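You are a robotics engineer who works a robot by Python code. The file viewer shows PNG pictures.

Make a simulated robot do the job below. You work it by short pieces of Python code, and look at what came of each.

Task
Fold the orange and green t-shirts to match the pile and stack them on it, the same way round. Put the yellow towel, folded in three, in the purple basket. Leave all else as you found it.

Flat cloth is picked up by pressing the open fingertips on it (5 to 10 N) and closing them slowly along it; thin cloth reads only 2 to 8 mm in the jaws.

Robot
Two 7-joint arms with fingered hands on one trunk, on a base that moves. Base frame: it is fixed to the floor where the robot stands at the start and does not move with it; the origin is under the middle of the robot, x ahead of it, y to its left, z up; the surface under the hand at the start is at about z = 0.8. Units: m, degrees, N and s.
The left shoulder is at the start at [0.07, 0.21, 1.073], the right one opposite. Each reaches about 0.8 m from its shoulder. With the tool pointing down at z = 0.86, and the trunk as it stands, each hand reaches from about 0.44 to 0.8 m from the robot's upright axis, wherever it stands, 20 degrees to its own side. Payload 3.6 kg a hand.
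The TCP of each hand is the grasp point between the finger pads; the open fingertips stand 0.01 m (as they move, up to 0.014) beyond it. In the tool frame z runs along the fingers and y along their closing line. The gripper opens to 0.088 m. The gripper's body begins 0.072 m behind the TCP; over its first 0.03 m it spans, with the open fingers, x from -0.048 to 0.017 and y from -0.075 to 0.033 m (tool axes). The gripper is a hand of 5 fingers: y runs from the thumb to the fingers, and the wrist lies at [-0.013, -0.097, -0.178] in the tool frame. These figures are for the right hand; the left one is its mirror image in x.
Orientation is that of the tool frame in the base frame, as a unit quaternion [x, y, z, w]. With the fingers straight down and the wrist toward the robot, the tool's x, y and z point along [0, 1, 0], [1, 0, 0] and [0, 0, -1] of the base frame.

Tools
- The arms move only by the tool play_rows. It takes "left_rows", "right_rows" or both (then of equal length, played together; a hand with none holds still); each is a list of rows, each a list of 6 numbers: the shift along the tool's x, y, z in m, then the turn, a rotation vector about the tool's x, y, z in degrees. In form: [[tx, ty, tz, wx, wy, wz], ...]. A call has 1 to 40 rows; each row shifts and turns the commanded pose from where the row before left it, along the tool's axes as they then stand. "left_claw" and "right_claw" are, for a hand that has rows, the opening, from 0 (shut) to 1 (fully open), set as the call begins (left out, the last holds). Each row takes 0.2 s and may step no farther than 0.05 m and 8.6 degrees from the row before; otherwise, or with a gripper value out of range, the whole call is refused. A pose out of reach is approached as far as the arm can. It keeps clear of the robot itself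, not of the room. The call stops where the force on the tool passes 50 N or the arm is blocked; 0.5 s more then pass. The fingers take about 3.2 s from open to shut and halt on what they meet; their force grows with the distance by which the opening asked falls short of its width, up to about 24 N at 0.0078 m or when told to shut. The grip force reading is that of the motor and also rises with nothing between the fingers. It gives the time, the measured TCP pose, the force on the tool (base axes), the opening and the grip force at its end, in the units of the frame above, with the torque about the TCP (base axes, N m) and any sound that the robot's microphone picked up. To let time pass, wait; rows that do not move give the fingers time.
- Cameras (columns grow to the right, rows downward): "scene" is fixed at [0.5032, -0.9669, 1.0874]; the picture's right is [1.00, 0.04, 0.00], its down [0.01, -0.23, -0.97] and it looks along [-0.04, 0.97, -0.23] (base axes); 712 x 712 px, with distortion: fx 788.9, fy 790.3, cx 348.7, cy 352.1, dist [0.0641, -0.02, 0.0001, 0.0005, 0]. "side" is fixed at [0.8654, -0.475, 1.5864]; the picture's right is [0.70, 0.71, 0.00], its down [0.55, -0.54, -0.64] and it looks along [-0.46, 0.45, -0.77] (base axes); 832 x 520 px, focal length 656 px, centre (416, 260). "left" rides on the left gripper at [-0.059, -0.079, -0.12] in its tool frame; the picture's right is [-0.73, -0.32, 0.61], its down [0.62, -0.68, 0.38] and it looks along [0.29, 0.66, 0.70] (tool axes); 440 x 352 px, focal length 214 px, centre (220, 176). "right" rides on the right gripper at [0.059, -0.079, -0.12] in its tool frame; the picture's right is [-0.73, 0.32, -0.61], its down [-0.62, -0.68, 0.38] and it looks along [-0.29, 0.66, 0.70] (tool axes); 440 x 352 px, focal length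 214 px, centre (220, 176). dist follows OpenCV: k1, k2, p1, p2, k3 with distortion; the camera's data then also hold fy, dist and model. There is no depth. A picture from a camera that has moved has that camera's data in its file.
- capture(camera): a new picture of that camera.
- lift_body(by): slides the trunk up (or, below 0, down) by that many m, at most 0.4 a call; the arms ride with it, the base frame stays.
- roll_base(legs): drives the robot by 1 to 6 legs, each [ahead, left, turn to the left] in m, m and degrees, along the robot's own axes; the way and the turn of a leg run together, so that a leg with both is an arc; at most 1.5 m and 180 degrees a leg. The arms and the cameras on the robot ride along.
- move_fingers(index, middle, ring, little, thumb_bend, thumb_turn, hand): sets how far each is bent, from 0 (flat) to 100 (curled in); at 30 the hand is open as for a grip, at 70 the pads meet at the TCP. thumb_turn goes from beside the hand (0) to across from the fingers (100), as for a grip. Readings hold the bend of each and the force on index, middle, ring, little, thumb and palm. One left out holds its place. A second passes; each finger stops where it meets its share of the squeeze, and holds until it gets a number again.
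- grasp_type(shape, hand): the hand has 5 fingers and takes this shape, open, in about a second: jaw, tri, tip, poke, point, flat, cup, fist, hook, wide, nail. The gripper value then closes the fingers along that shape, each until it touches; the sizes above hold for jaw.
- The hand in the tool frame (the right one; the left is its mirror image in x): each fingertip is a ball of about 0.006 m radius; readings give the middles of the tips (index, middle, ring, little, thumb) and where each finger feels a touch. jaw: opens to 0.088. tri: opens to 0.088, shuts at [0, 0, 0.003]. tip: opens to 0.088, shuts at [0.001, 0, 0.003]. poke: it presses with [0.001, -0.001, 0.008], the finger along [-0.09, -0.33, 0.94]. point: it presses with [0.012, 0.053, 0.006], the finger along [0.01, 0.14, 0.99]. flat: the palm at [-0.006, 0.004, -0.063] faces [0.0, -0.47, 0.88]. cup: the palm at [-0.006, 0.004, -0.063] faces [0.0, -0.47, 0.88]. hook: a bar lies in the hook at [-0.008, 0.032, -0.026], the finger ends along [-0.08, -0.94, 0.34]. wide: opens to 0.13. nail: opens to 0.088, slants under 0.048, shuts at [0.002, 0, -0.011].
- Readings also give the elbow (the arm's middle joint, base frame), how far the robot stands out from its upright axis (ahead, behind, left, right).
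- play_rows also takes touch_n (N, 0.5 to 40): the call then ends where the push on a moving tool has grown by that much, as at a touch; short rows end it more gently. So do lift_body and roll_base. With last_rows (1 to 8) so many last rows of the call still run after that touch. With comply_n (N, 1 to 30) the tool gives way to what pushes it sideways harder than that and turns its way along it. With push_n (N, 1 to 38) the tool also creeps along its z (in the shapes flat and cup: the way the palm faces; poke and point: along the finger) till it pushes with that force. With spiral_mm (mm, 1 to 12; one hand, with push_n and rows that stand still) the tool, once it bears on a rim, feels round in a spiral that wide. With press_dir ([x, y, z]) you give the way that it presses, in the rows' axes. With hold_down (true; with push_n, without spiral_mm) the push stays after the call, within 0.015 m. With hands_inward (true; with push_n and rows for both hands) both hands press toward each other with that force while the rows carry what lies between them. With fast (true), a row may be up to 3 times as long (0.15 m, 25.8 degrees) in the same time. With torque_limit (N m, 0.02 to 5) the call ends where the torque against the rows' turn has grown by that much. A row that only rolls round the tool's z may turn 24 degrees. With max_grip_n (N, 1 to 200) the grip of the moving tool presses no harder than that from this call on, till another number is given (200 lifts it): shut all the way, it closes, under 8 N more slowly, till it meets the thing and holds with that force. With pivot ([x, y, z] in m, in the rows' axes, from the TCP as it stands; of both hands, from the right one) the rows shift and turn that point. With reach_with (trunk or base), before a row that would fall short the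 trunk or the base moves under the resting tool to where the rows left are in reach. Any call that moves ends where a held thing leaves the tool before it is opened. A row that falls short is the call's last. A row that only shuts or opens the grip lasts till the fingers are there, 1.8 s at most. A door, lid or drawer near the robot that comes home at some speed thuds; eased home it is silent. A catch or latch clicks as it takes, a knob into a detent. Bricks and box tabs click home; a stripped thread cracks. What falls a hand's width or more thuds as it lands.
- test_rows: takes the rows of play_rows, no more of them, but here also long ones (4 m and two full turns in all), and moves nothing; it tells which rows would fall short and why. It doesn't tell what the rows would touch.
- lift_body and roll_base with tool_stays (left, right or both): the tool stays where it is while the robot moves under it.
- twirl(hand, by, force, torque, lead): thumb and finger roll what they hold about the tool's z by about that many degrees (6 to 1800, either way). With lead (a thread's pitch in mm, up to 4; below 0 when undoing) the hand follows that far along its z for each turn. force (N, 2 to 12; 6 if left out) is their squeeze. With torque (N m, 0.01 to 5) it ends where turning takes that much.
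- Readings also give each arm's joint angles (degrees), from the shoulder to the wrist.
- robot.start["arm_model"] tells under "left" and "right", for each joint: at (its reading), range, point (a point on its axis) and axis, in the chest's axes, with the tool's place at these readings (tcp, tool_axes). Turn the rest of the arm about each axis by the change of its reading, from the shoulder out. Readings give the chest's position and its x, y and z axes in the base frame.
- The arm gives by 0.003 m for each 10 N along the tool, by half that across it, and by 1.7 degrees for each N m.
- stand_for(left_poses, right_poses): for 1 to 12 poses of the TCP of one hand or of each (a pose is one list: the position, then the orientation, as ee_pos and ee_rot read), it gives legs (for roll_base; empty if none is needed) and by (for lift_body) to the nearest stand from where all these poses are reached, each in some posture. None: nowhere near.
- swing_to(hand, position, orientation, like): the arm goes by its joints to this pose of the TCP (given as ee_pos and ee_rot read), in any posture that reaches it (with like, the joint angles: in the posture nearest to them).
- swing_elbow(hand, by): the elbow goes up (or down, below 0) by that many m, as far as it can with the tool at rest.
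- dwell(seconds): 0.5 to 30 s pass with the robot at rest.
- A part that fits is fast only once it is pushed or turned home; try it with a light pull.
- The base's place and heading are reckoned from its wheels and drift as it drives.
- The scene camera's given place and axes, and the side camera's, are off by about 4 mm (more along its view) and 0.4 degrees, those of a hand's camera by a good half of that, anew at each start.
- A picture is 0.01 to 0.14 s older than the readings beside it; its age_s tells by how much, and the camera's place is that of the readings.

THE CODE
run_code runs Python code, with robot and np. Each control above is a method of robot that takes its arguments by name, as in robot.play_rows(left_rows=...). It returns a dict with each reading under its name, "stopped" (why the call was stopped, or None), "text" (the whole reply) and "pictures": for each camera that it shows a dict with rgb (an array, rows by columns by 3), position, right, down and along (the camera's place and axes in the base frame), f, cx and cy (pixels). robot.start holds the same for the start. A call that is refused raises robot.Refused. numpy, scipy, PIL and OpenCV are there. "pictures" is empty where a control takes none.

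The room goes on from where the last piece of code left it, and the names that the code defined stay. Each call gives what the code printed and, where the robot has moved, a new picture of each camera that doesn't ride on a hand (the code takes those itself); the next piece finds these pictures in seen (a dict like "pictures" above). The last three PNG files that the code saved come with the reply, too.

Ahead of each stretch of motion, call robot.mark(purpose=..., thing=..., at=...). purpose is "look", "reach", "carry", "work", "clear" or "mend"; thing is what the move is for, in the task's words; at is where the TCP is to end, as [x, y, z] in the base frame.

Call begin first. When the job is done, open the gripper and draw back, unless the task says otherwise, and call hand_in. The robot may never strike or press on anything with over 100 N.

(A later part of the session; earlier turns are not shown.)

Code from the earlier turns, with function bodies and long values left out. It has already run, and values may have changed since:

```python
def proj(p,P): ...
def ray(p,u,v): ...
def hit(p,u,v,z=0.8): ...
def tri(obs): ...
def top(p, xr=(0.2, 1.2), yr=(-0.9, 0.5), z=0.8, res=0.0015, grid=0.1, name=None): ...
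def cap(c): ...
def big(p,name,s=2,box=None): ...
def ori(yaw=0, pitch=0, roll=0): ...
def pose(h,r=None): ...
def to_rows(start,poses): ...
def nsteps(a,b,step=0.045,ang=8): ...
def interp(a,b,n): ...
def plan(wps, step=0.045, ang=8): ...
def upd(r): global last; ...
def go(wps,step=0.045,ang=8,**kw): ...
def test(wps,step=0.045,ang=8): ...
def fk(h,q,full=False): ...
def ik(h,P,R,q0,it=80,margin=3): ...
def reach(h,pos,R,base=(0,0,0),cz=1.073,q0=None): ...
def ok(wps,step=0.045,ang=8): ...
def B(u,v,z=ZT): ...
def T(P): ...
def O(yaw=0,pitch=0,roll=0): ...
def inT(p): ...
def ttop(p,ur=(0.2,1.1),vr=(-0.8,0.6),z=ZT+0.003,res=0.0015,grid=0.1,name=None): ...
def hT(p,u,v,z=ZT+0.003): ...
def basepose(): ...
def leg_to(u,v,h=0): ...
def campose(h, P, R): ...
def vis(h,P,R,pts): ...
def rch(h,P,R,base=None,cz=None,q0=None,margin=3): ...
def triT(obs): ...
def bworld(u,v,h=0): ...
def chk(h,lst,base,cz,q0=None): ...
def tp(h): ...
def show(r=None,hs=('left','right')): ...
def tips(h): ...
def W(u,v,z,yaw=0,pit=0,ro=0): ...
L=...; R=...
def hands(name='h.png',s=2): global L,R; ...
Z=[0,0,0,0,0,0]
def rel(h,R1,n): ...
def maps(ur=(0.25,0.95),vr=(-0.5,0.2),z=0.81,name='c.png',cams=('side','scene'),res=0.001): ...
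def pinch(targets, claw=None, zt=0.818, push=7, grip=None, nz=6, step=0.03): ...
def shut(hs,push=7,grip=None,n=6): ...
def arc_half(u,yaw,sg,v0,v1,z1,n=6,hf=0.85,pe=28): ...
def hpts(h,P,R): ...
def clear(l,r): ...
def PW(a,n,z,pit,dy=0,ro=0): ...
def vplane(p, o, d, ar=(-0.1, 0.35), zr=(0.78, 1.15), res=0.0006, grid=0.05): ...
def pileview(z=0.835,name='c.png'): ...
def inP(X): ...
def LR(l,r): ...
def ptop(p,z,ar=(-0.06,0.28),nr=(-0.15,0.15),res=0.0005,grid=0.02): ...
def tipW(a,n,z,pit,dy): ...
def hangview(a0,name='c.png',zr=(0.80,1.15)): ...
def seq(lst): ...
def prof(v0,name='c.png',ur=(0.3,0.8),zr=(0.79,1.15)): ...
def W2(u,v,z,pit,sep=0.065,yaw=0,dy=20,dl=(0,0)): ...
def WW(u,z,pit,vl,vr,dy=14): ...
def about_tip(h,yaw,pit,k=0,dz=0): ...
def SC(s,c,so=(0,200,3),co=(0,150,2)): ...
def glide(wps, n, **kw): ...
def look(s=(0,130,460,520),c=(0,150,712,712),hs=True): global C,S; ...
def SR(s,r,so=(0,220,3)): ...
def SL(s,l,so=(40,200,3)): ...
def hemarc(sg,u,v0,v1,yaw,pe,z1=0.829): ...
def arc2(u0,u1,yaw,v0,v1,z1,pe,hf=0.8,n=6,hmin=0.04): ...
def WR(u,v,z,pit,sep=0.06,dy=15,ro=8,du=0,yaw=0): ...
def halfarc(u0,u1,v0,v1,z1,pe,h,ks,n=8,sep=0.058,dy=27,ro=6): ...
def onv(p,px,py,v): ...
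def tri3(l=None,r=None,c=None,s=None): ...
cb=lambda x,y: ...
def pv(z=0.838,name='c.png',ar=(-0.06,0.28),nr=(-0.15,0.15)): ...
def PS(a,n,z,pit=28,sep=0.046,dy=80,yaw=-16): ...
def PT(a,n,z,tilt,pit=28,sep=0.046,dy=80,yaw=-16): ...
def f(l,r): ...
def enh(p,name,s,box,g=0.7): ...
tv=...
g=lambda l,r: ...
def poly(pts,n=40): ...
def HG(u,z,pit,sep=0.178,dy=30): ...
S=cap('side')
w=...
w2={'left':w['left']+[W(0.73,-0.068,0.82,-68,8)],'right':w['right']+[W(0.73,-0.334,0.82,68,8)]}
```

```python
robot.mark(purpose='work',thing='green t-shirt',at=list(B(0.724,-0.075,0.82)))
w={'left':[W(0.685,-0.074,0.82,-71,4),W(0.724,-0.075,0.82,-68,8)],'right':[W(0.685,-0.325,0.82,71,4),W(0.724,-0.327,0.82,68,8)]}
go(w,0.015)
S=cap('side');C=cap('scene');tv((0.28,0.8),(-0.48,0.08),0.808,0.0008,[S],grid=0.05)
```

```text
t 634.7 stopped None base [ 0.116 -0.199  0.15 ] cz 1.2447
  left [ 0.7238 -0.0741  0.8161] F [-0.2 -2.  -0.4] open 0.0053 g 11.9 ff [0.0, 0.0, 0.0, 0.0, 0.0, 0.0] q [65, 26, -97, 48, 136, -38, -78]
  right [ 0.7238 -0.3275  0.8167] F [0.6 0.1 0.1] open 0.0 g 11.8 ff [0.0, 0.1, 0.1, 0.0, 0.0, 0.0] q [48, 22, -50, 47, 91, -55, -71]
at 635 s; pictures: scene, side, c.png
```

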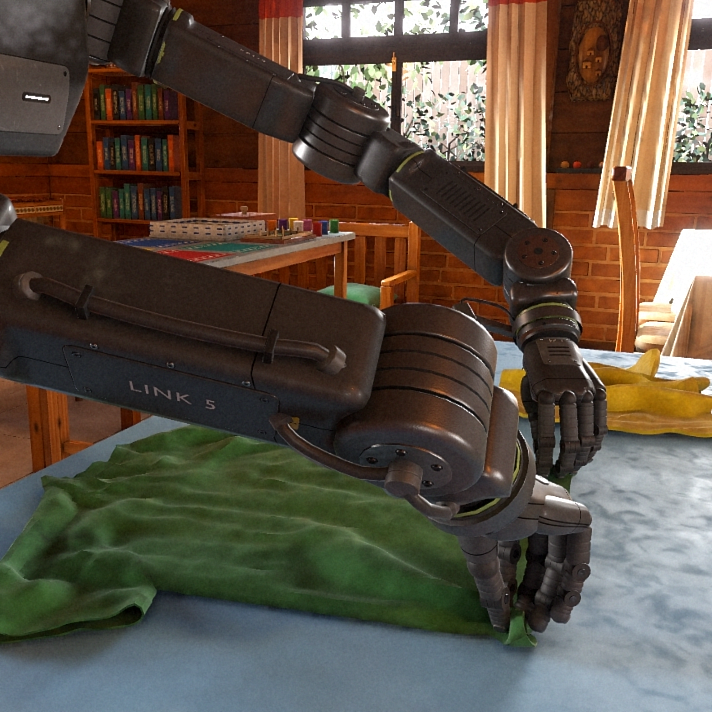

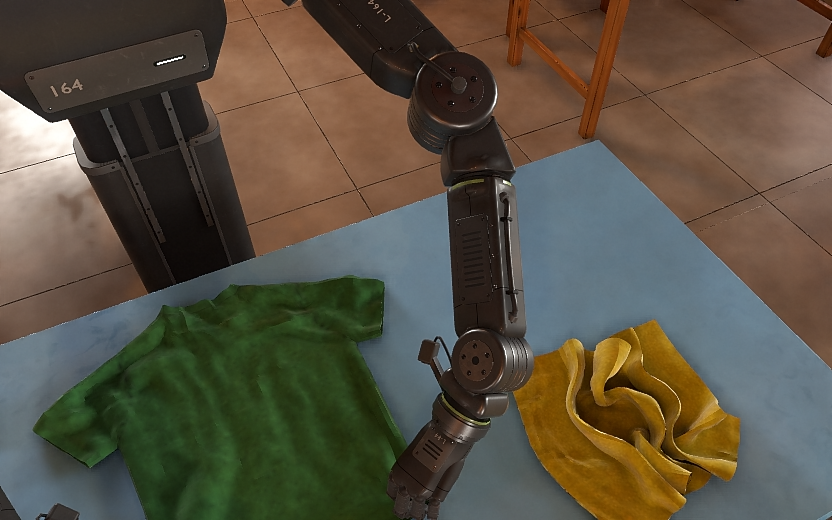

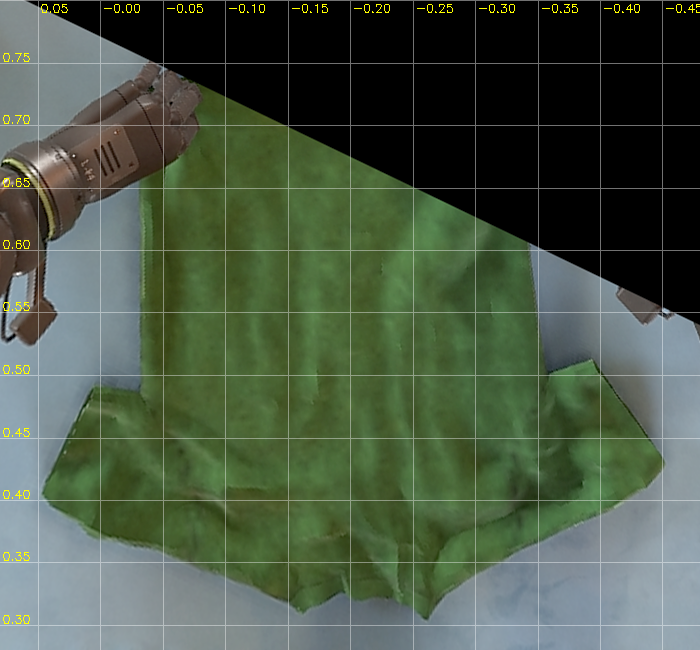

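```python
robot.mark(purpose='clear',thing='green t-shirt',at=list(B(0.7,-0.05,0.9)))
glide({'left':W(0.724,-0.060,0.817,-68,6),'right':W(0.724,-0.342,0.817,68,6)},6,left_claw=0.38,right_claw=0.38)
w={'left':[W(0.72,-0.058,0.85,-68,6),W(0.60,-0.02,0.92,-75,3),W(0.47,0.0,0.92,-80,2)],'right':[W(0.72,-0.343,0.85,68,6),W(0.69,-0.33,0.90,68,4),W(0.67,-0.29,0.92,68,2)]}
if ok(w,0.035):
    go(w,0.035)
    hands();S=cap('side');C=cap('scene');tv((0.28,0.8),(-0.48,0.08),0.808,0.0008,[L,R,S],grid=0.05)
```

```text
t 637.2 stopped None base [ 0.116 -0.199  0.15 ] cz 1.2447
  left [ 0.7237 -0.0598  0.8177] F [-0.9 -0.7 -0.9] open 0.033 g 0.1 ff [0.1, 0.1, 0.0, 0.0, 0.1, 0.0] q [66, 27, -98, 49, 134, -38, -77]
  right [ 0.724  -0.3427  0.8174] F [ 0.5 -1.  -0.4] open 0.0345 g 0.1 ff [0.1, 0.0, 0.1, 0.0, 0.0, 0.0] q [48, 23, -50, 48, 90, -56, -69]
t 639.7 stopped None base [ 0.116 -0.199  0.15 ] cz 1.2453
  left [ 4.700e-01 -3.000e-04  9.206e-01] F [-0.4 -0.  -0.5] open 0.033 g 0.1 ff [0.0, 0.0, 0.1, 0.0, 0.0, 0.0] q [94, 73, -126, 125, 100, -30, -44]
  right [ 0.6691 -0.289   0.9199] F [ 0.5 -1.2  0.4] open 0.0345 g 0.2 ff [0.0, 0.0, 0.0, 0.1, 0.0, 0.0] q [50, 34, -56, 85, 77, -60, -32]
at 640 s; pictures: scene, side, h.png
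```

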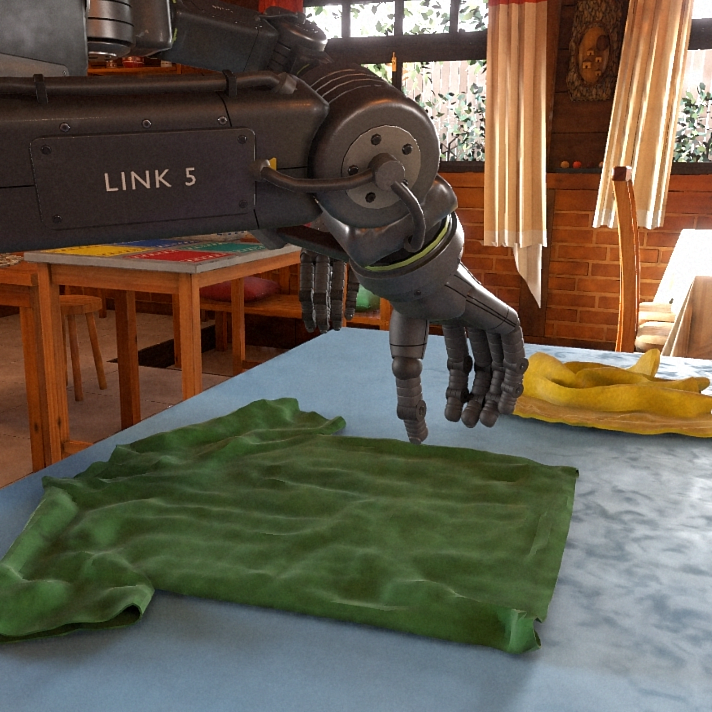

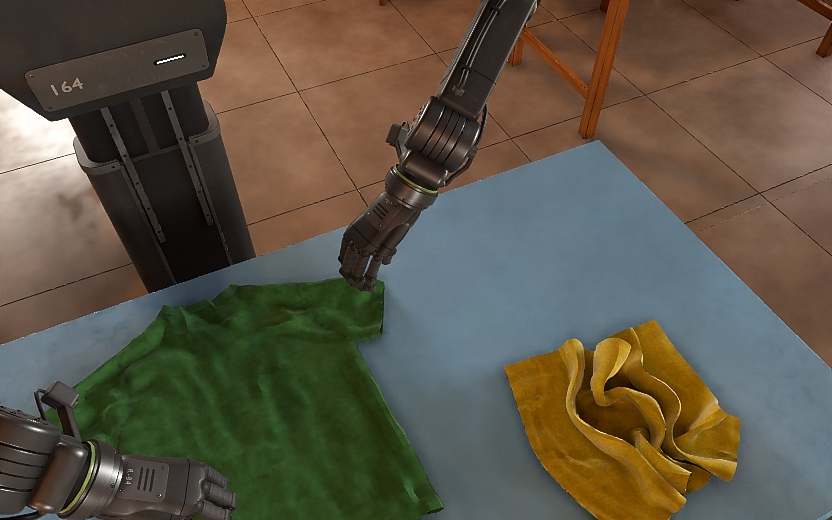

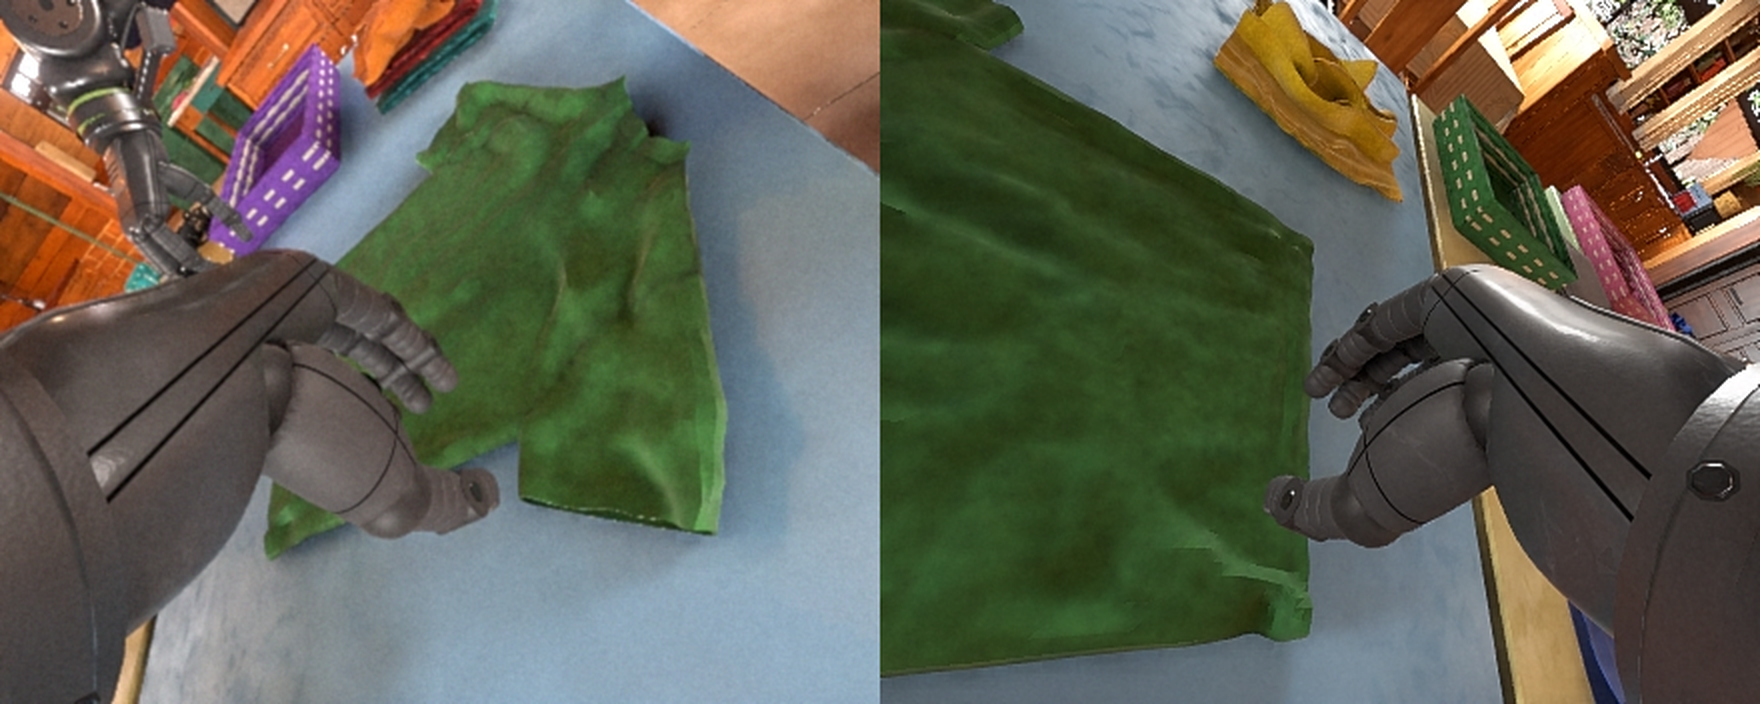

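```python
hl=lambda x,y,z=0.808: hT(L,x/2,y/2,z)[:2]
hr=lambda x,y,z=0.808: hT(R,(x-880)/2,y/2,z)[:2]
print('L sleeve top',hl(717,534,0.812),'under',hl(520,497),'armpit',hl(520,440,0.805),'neckL',hl(690,143,0.812),'neckR',hl(624,76,0.815),'hemL',hl(268,557))
print('R: hemL',hr(1312,243),'hemR',hr(1308,636),'R side',hr(885,677),hr(1245,634),'armpitL',hr(985,50))
print('S',[hT(S,*p,0.808)[:2] for p in [(384,283),(381,337),(357,343),(443,510),(232,285),(165,306)]])
tv((0.28,0.8),(-0.48,0.08),0.808,0.0009,[L,R,S],grid=0.05,name='m.png')
```

```text
L sleeve top [0.4204 0.0389] under [ 0.5056 -0.0092] armpit [ 0.496  -0.0425] neckL [ 0.322  -0.1683] neckR [ 0.3187 -0.2681] hemL [ 0.7537 -0.047 ]
R: hemL [ 0.7531 -0.0521] hemR [ 0.755  -0.3549] R side [ 0.5796 -0.3625] [ 0.7147 -0.3532] armpitL [ 0.5    -0.0496]
S [array([0.4081, 0.0466]), array([0.4941, 0.0039]), array([ 0.4886, -0.0303]), array([ 0.7458, -0.0274]), array([ 0.3129, -0.16  ]), array([ 0.3083, -0.2586])]
at 640 s; pictures: m.png
```

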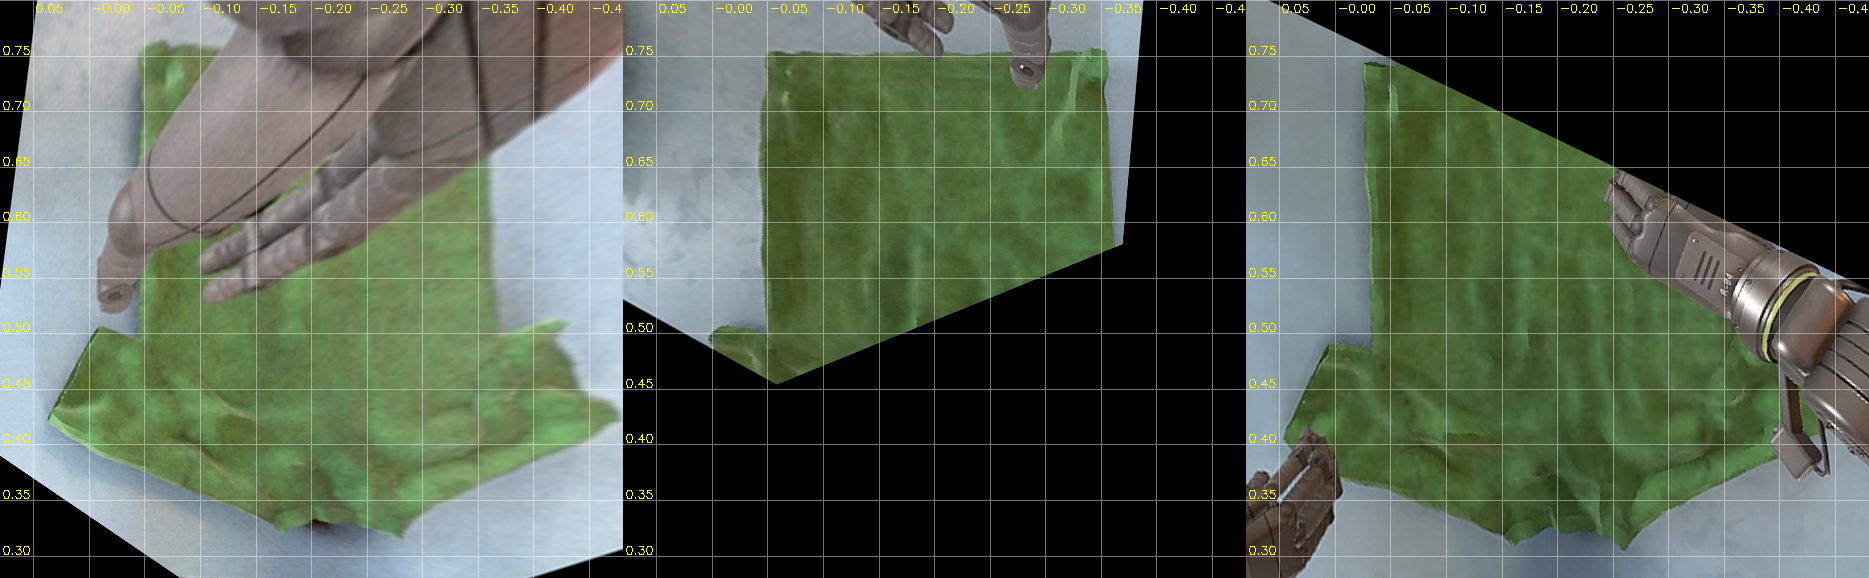

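```python
tl=(0.445,-0.004,-80,2);tr=(0.717,-0.079,68,2)
w={'left':[W(0.448,-0.003,0.89,-80,2),W(tl[0],tl[1],0.84,*tl[2:]),W(tl[0],tl[1],0.816,*tl[2:])],'right':[W(0.705,-0.11,0.88,68,2),W(tr[0],tr[1],0.84,*tr[2:]),W(tr[0],tr[1],0.816,*tr[2:])]}
fl={'left':arc2(0.445,0.453,-80,-0.004,-0.229,0.832,-26),'right':arc2(0.717,0.72,68,-0.079,-0.152,0.826,32)}
print([clear(a,b) for a,b in zip(fl['left'],fl['right'])])
if ok({h:w[h]+fl[h] for h in w},0.04):
    robot.mark(purpose='reach',thing='green t-shirt',at=list(B(tl[0],tl[1],0.813)))
    go(w,0.035)
    upd(robot.play_rows(left_rows=[Z]*5,right_rows=[Z]*5,push_n=7));show()
    shut(['left','right'],grip=12)
    hands()
```

```text
[0.145, 0.125, 0.106, 0.094, 0.089, 0.088]
right hand would fall short: row 8 (row 8: the arm is stretched; short by 0.021 m and 0.0 degrees; another posture of the arm reaches the last pose; with reach_with the robot looks for a place from which the rows are in reach)
at 640 s; pictures: scene, side
```

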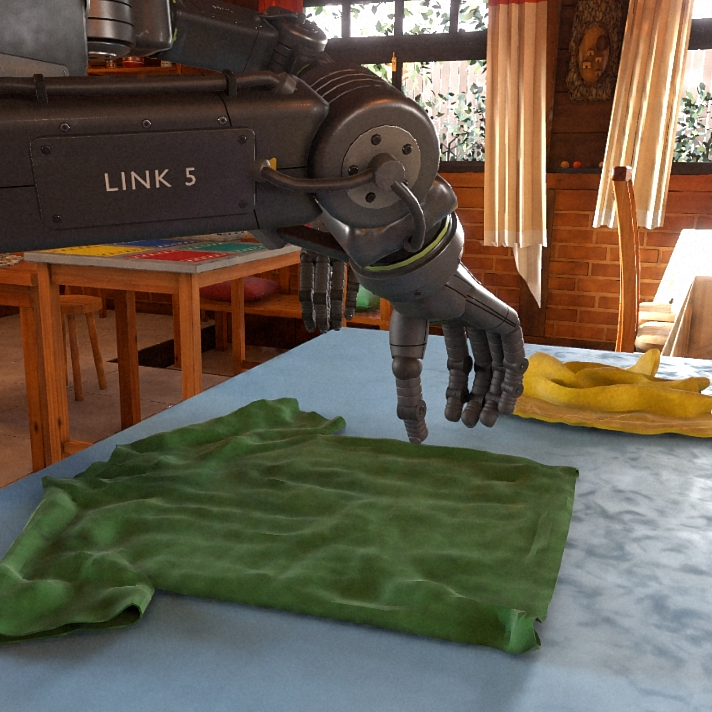

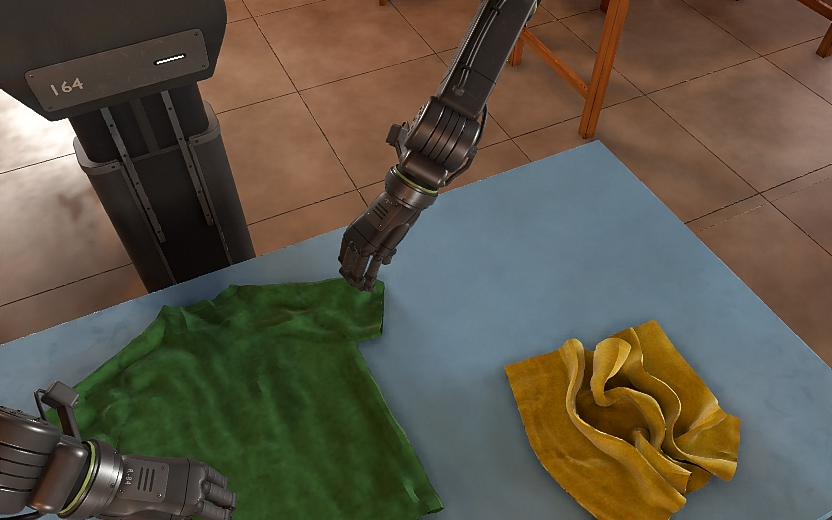

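```python
b=basepose()
for cz in (1.245,1.21,1.19):
    for u in (0.717,0.705):
        for yaw in (68,55):
            print(cz,u,yaw,chk('right',[(u,-0.079,0.84,yaw,2),(u,-0.079,0.81,yaw,2),(u,-0.11,0.86,yaw,15),(u,-0.152,0.826,yaw,32)],b,cz))
    print('left',chk('left',[(0.445,-0.004,0.84,-80,2),(0.445,-0.004,0.81,-80,2),(0.449,-0.06,0.89,-80,-7),(0.449,-0.116,0.912,-80,-12),(0.449,-0.17,0.9,-80,-17),(0.453,-0.229,0.832,-80,-26)],b,cz))
```

```text
1.245 0.717 68 ('#.##', array([ 39.,   3., -34.,  41.,  98., -46., -90.]))
1.245 0.717 55 ('####', array([ 34.,   9., -44.,  57.,  93., -26., -70.]))
1.245 0.705 68 ('####', array([ 37.,   5., -36.,  48.,  97., -44., -86.]))
1.245 0.705 55 ('####', array([ 33.,  12., -48.,  61.,  92., -23., -66.]))
left ('######', array([  70.,   13., -108.,  103.,   61.,  -63.,   18.]))
1.21 0.717 68 ('####', array([ 39.,   8., -40.,  53.,  96., -43., -78.]))
1.21 0.717 55 ('####', array([ 39.,  16., -55.,  66.,  89., -21., -53.]))
1.21 0.705 68 ('####', array([ 37.,  10., -41.,  58.,  95., -42., -75.]))
1.21 0.705 55 ('####', array([ 40.,  19., -60.,  70.,  87., -17., -47.]))
left ('######', array([  77.,   13., -110.,  107.,   66.,  -63.,   21.]))
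1.19 0.717 68 ('####', array([ 40.,  10., -42.,  58.,  95., -43., -72.]))
1.19 0.717 55 ('####', array([ 43.,  19., -62.,  70.,  86., -18., -43.]))
1.19 0.705 68 ('####', array([ 38.,  12., -44.,  63.,  94., -41., -69.]))
1.19 0.705 55 ('####', array([ 45.,  22., -68.,  74.,  83., -14., -35.]))
left ('######', array([  81.,   13., -110.,  109.,   69.,  -62.,   22.]))
at 640 s; pictures: none, as the robot has not moved
```

```python
tl=(0.445,-0.004,-80,2);tr=(0.710,-0.079,60,2)
w={'left':[W(0.448,-0.003,0.89,-80,2),W(tl[0],tl[1],0.84,*tl[2:]),W(tl[0],tl[1],0.816,*tl[2:])],'right':[W(0.70,-0.11,0.88,62,2),W(tr[0],tr[1],0.84,*tr[2:]),W(tr[0],tr[1],0.816,*tr[2:])]}
fl={'left':arc2(0.445,0.453,-80,-0.004,-0.229,0.832,-26),'right':arc2(0.710,0.713,60,-0.079,-0.152,0.826,32)}
print([clear(a,b) for a,b in zip(fl['left'],fl['right'])])
if ok({h:w[h]+[w[h][-1][:1] and (w[h][-1][0]-[0,0,0.006],w[h][-1][1])]+fl[h] for h in w},0.04):
    robot.mark(purpose='reach',thing='green t-shirt',at=list(B(tl[0],tl[1],0.813)))
    go(w,0.035)
    upd(robot.play_rows(left_rows=[Z]*5,right_rows=[Z]*5,push_n=7));show()
    shut(['left','right'],grip=12)
    hands()
```

```text
[0.125, 0.104, 0.086, 0.076, 0.069, 0.067]
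t 643.0 stopped None base [ 0.116 -0.199  0.15 ] cz 1.2453
  left [ 0.4444 -0.0024  0.8155] F [-0.5 -1.  -0.8] open 0.033 g 0.0 ff [0.1, 0.1, 0.1, 0.0, 0.1, 0.0] q [71, 66, -122, 116, 92, -18, -48]
  right [ 0.7101 -0.0797  0.8152] F [ 0.1 -0.2  0.8] open 0.0345 g 0.0 ff [0.0, 0.0, 0.0, 0.0, 0.0, 0.0] q [57, -9, -71, 30, 75, -38, -34]
t 644.3 stopped None base [ 0.116 -0.199  0.15 ] cz 1.2455
  left [ 0.4448 -0.0028  0.8116] F [-1.4  0.6  8.6] open 0.0341 g 0.0 ff [0.0, 0.1, 0.0, 0.0, 0.1, 0.1] q [71, 65, -121, 114, 92, -17, -48]
  right [ 0.71   -0.0796  0.8121] F [-0.7 -0.5  7.6] open 0.0348 g 0.0 ff [0.0, 0.0, 0.0, 0.1, 0.1, 0.0] q [57, -11, -70, 25, 76, -38, -38]
t 647.3 stopped None base [ 0.116 -0.199  0.15 ] cz 1.2453
  left [ 0.4443 -0.0032  0.812 ] F [-0.8  1.5  6.5] open 0.0 g 11.7 ff [0.0, 0.1, 0.1, 0.0, 0.0, 0.0] q [70, 66, -121, 114, 95, -17, -51]
  right [ 0.71   -0.0794  0.8123] F [-1.8 -1.3  7.4] open 0.0 g 12.2 ff [0.1, 0.0, 0.0, 0.0, 0.0, 0.0] q [57, -11, -70, 26, 76, -38, -37]
at 647 s; pictures: scene, side, h.png
```

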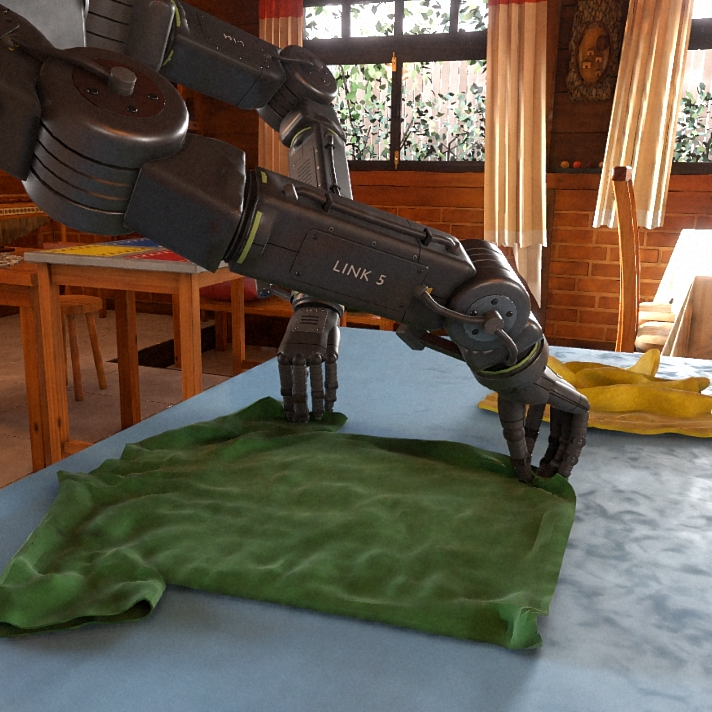

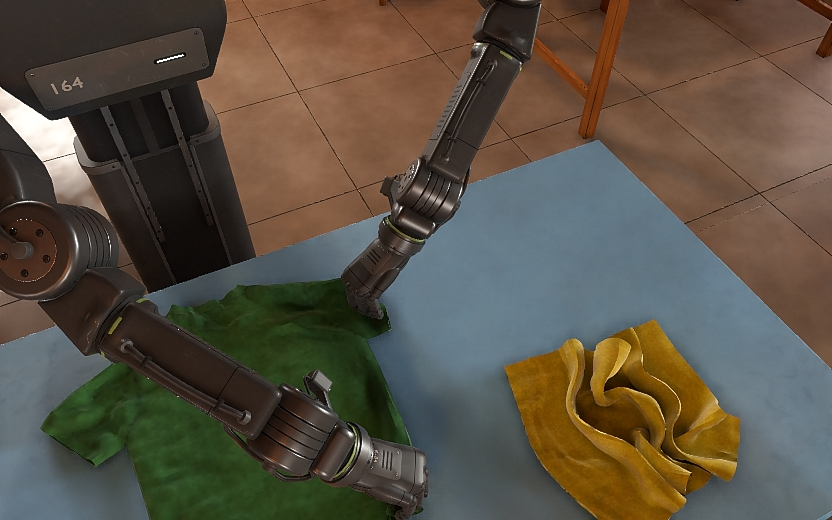

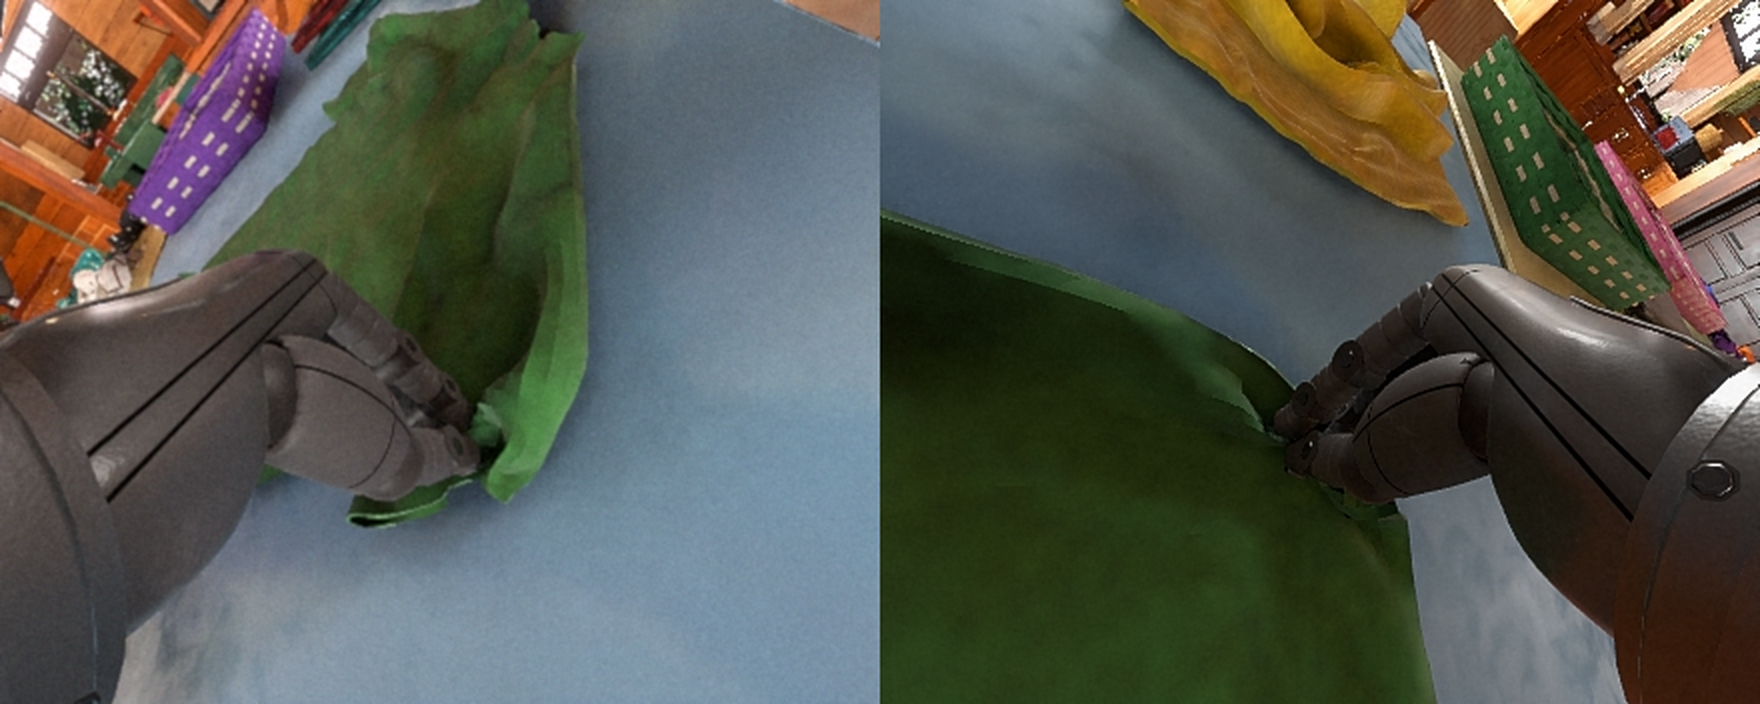

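```python
fl={'left':arc2(0.445,0.451,-80,-0.003,-0.21,0.832,-26),'right':arc2(0.710,0.712,60,-0.079,-0.149,0.826,32)}
if ok(fl,0.03):
    robot.mark(purpose='work',thing='green t-shirt',at=list(B(0.451,-0.21,0.832)))
    go(fl,0.03)
    hands()
```

```text
t 651.3 stopped None base [ 0.116 -0.199  0.15 ] cz 1.2442
  left [ 0.4522 -0.2106  0.8285] F [-1.1  1.1 -1. ] open 0.0 g 11.3 ff [0.0, 0.1, 0.1, 0.0, 0.0, 0.1] q [73, 16, -112, 106, 61, -59, 20]
  right [ 0.7118 -0.1485  0.8228] F [ 1.  -2.7  0.1] open 0.0 g 11.5 ff [0.1, 0.1, 0.1, 0.0, 0.0, 0.0] q [38, 10, -50, 53, 106, -29, -80]
at 652 s; pictures: scene, side, h.png
```

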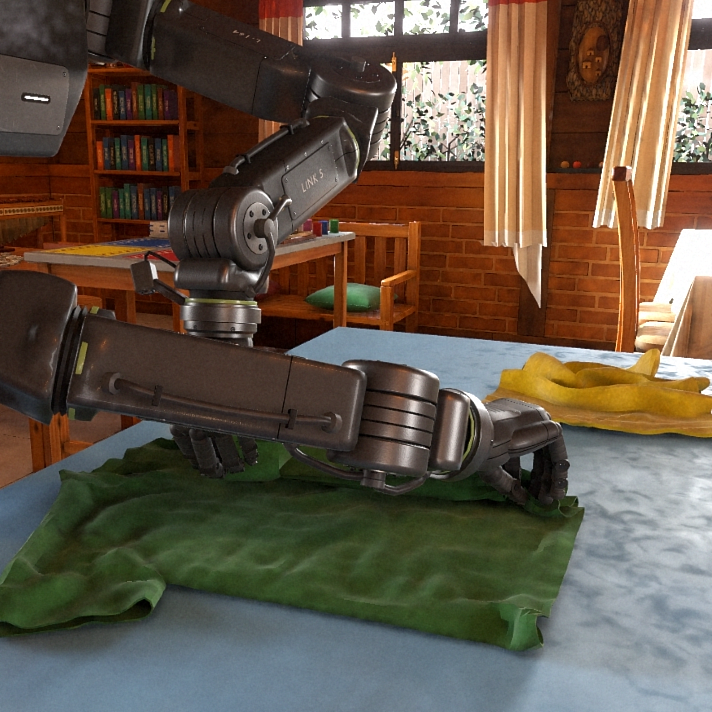

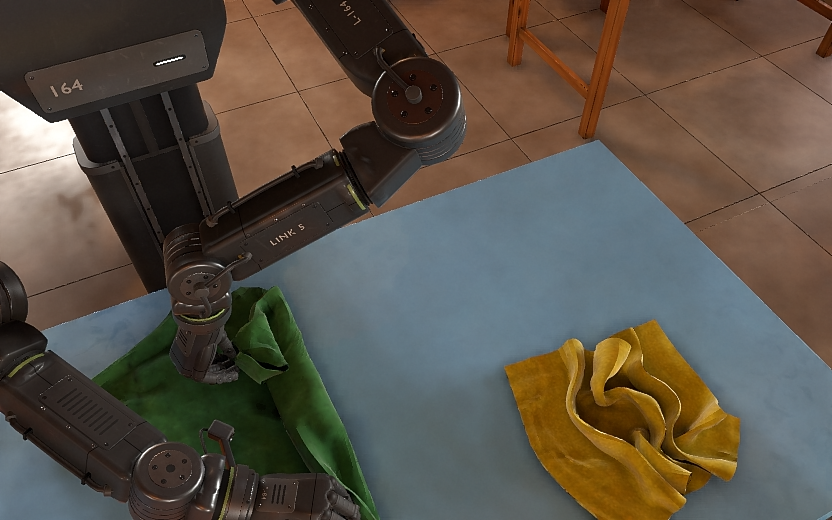

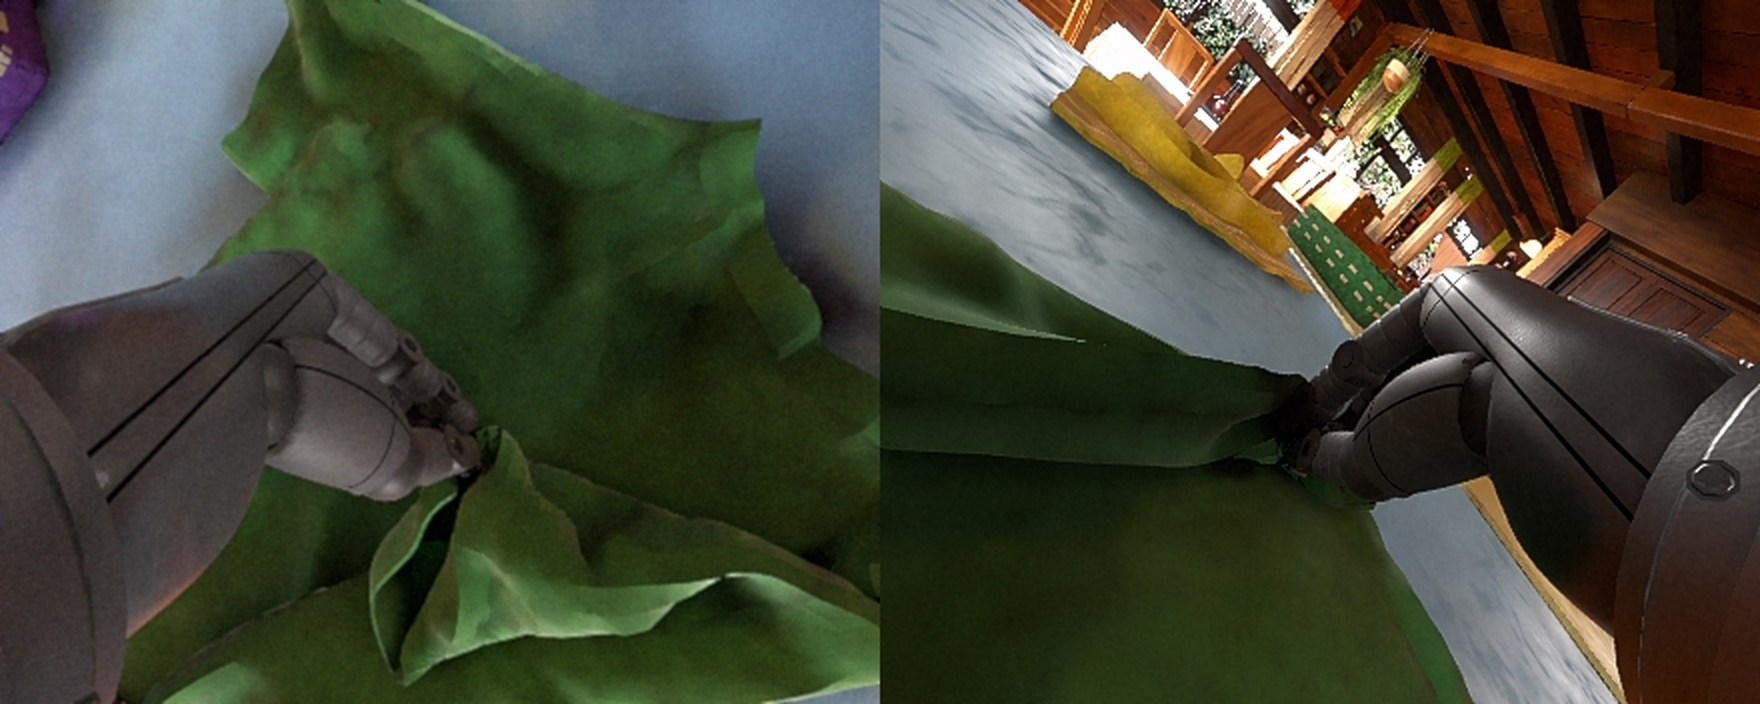

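```python
S=cap('side');C=cap('scene');tv((0.28,0.8),(-0.34,-0.04),0.812,0.0006,[L,S],grid=0.02,name='m.png')
print([hT(S,*p,0.815)[:2] for p in [(275,287),(300,335),(320,378),(350,445),(378,515)]])
enh(S,'s.png',4,(150,270,400,520))
```

```text
[array([ 0.35  , -0.1037]), array([ 0.4463, -0.0984]), array([ 0.5224, -0.0969]), array([ 0.627 , -0.0962]), array([ 0.7203, -0.0991])]
at 652 s; pictures: m.png, s.png
```

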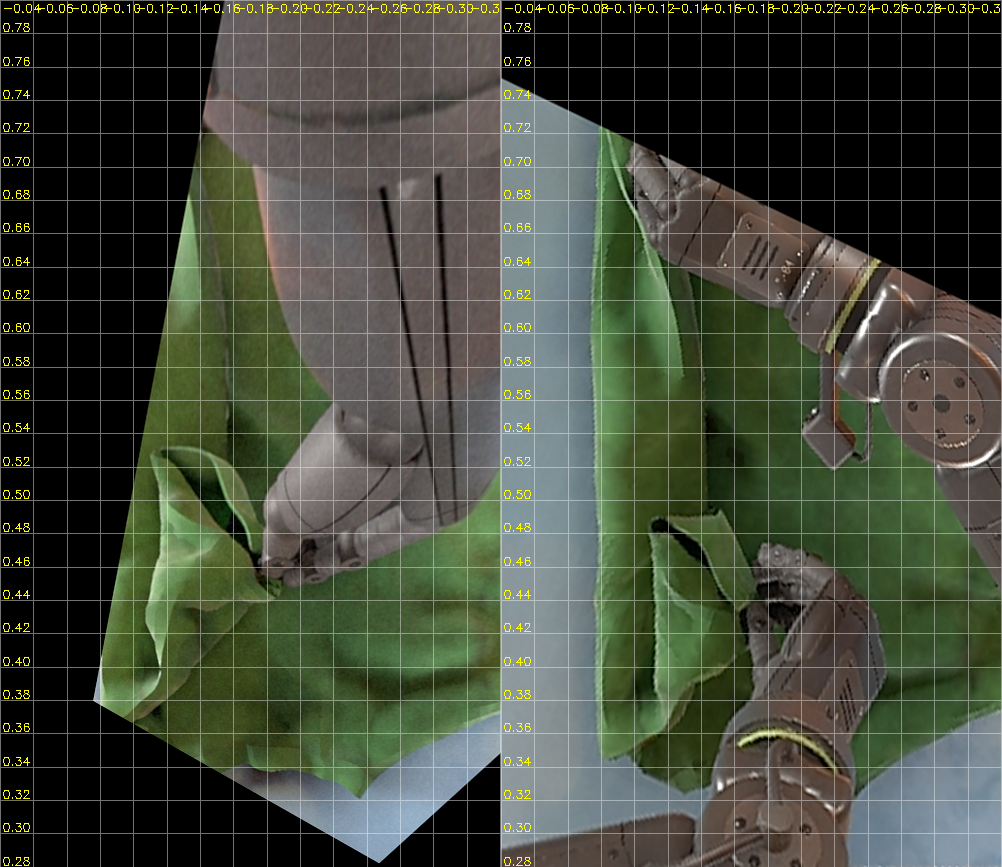

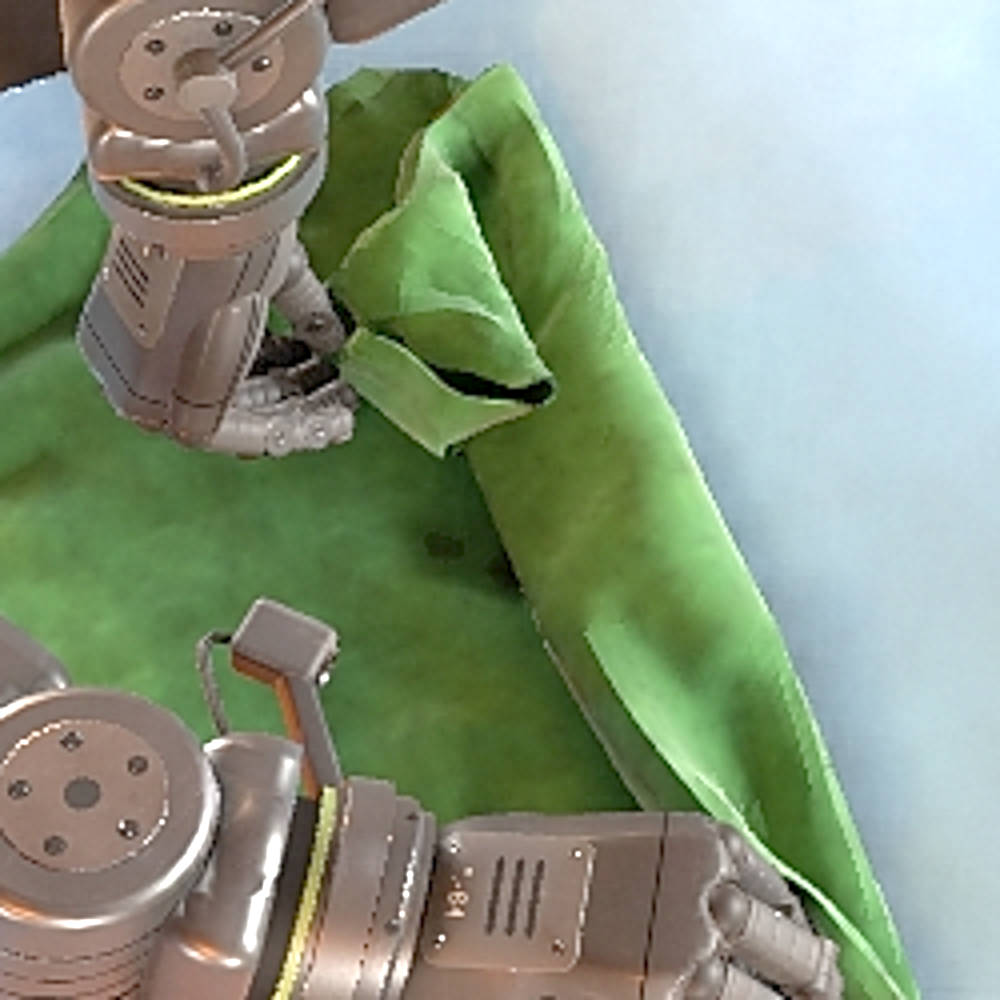

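```python
robot.mark(purpose='clear',thing='green t-shirt',at=list(B(0.455,-0.2,0.89)))
glide({'left':W(0.452,-0.228,0.838,-80,-24),'right':W(0.711,-0.166,0.834,60,28)},6,left_claw=0.38,right_claw=0.38)
w={'left':[W(0.452,-0.235,0.87,-80,-20),W(0.455,-0.18,0.905,-80,-15)],'right':[W(0.708,-0.18,0.86,60,22),W(0.70,-0.17,0.89,60,12)]}
if ok(w,0.03):
    go(w,0.03)
    hands();S=cap('side');C=cap('scene');enh(S,'s.png',4,(150,270,420,520))
```

```text
t 653.7 stopped None base [ 0.116 -0.199  0.15 ] cz 1.2449
  left [ 0.4524 -0.2282  0.838 ] F [-1.   1.3 -1.1] open 0.033 g 0.0 ff [0.0, 0.0, 0.0, 0.0, 0.0, 0.0] q [74, 14, -112, 105, 62, -59, 20]
  right [ 0.711  -0.1667  0.8337] F [ 1.2 -1.7  0.3] open 0.0341 g 0.2 ff [0.0, 0.0, 0.1, 0.1, 0.1, 0.0] q [42, 16, -59, 60, 102, -26, -66]
t 655.6 stopped None base [ 0.116 -0.199  0.15 ] cz 1.2448
  left [ 0.4544 -0.1795  0.9046] F [-0.6  0.5 -0.1] open 0.033 g 0.0 ff [0.0, 0.0, 0.0, 0.0, 0.0, 0.0] q [80, 31, -109, 122, 62, -54, 18]
  right [ 0.7    -0.1692  0.8908] F [ 0.5 -1.2  0.3] open 0.0341 g 0.1 ff [0.0, 0.1, 0.1, 0.1, 0.0, 0.0] q [58, 22, -76, 74, 73, -35, -17]
at 656 s; pictures: scene, side, h.png, s.png
```

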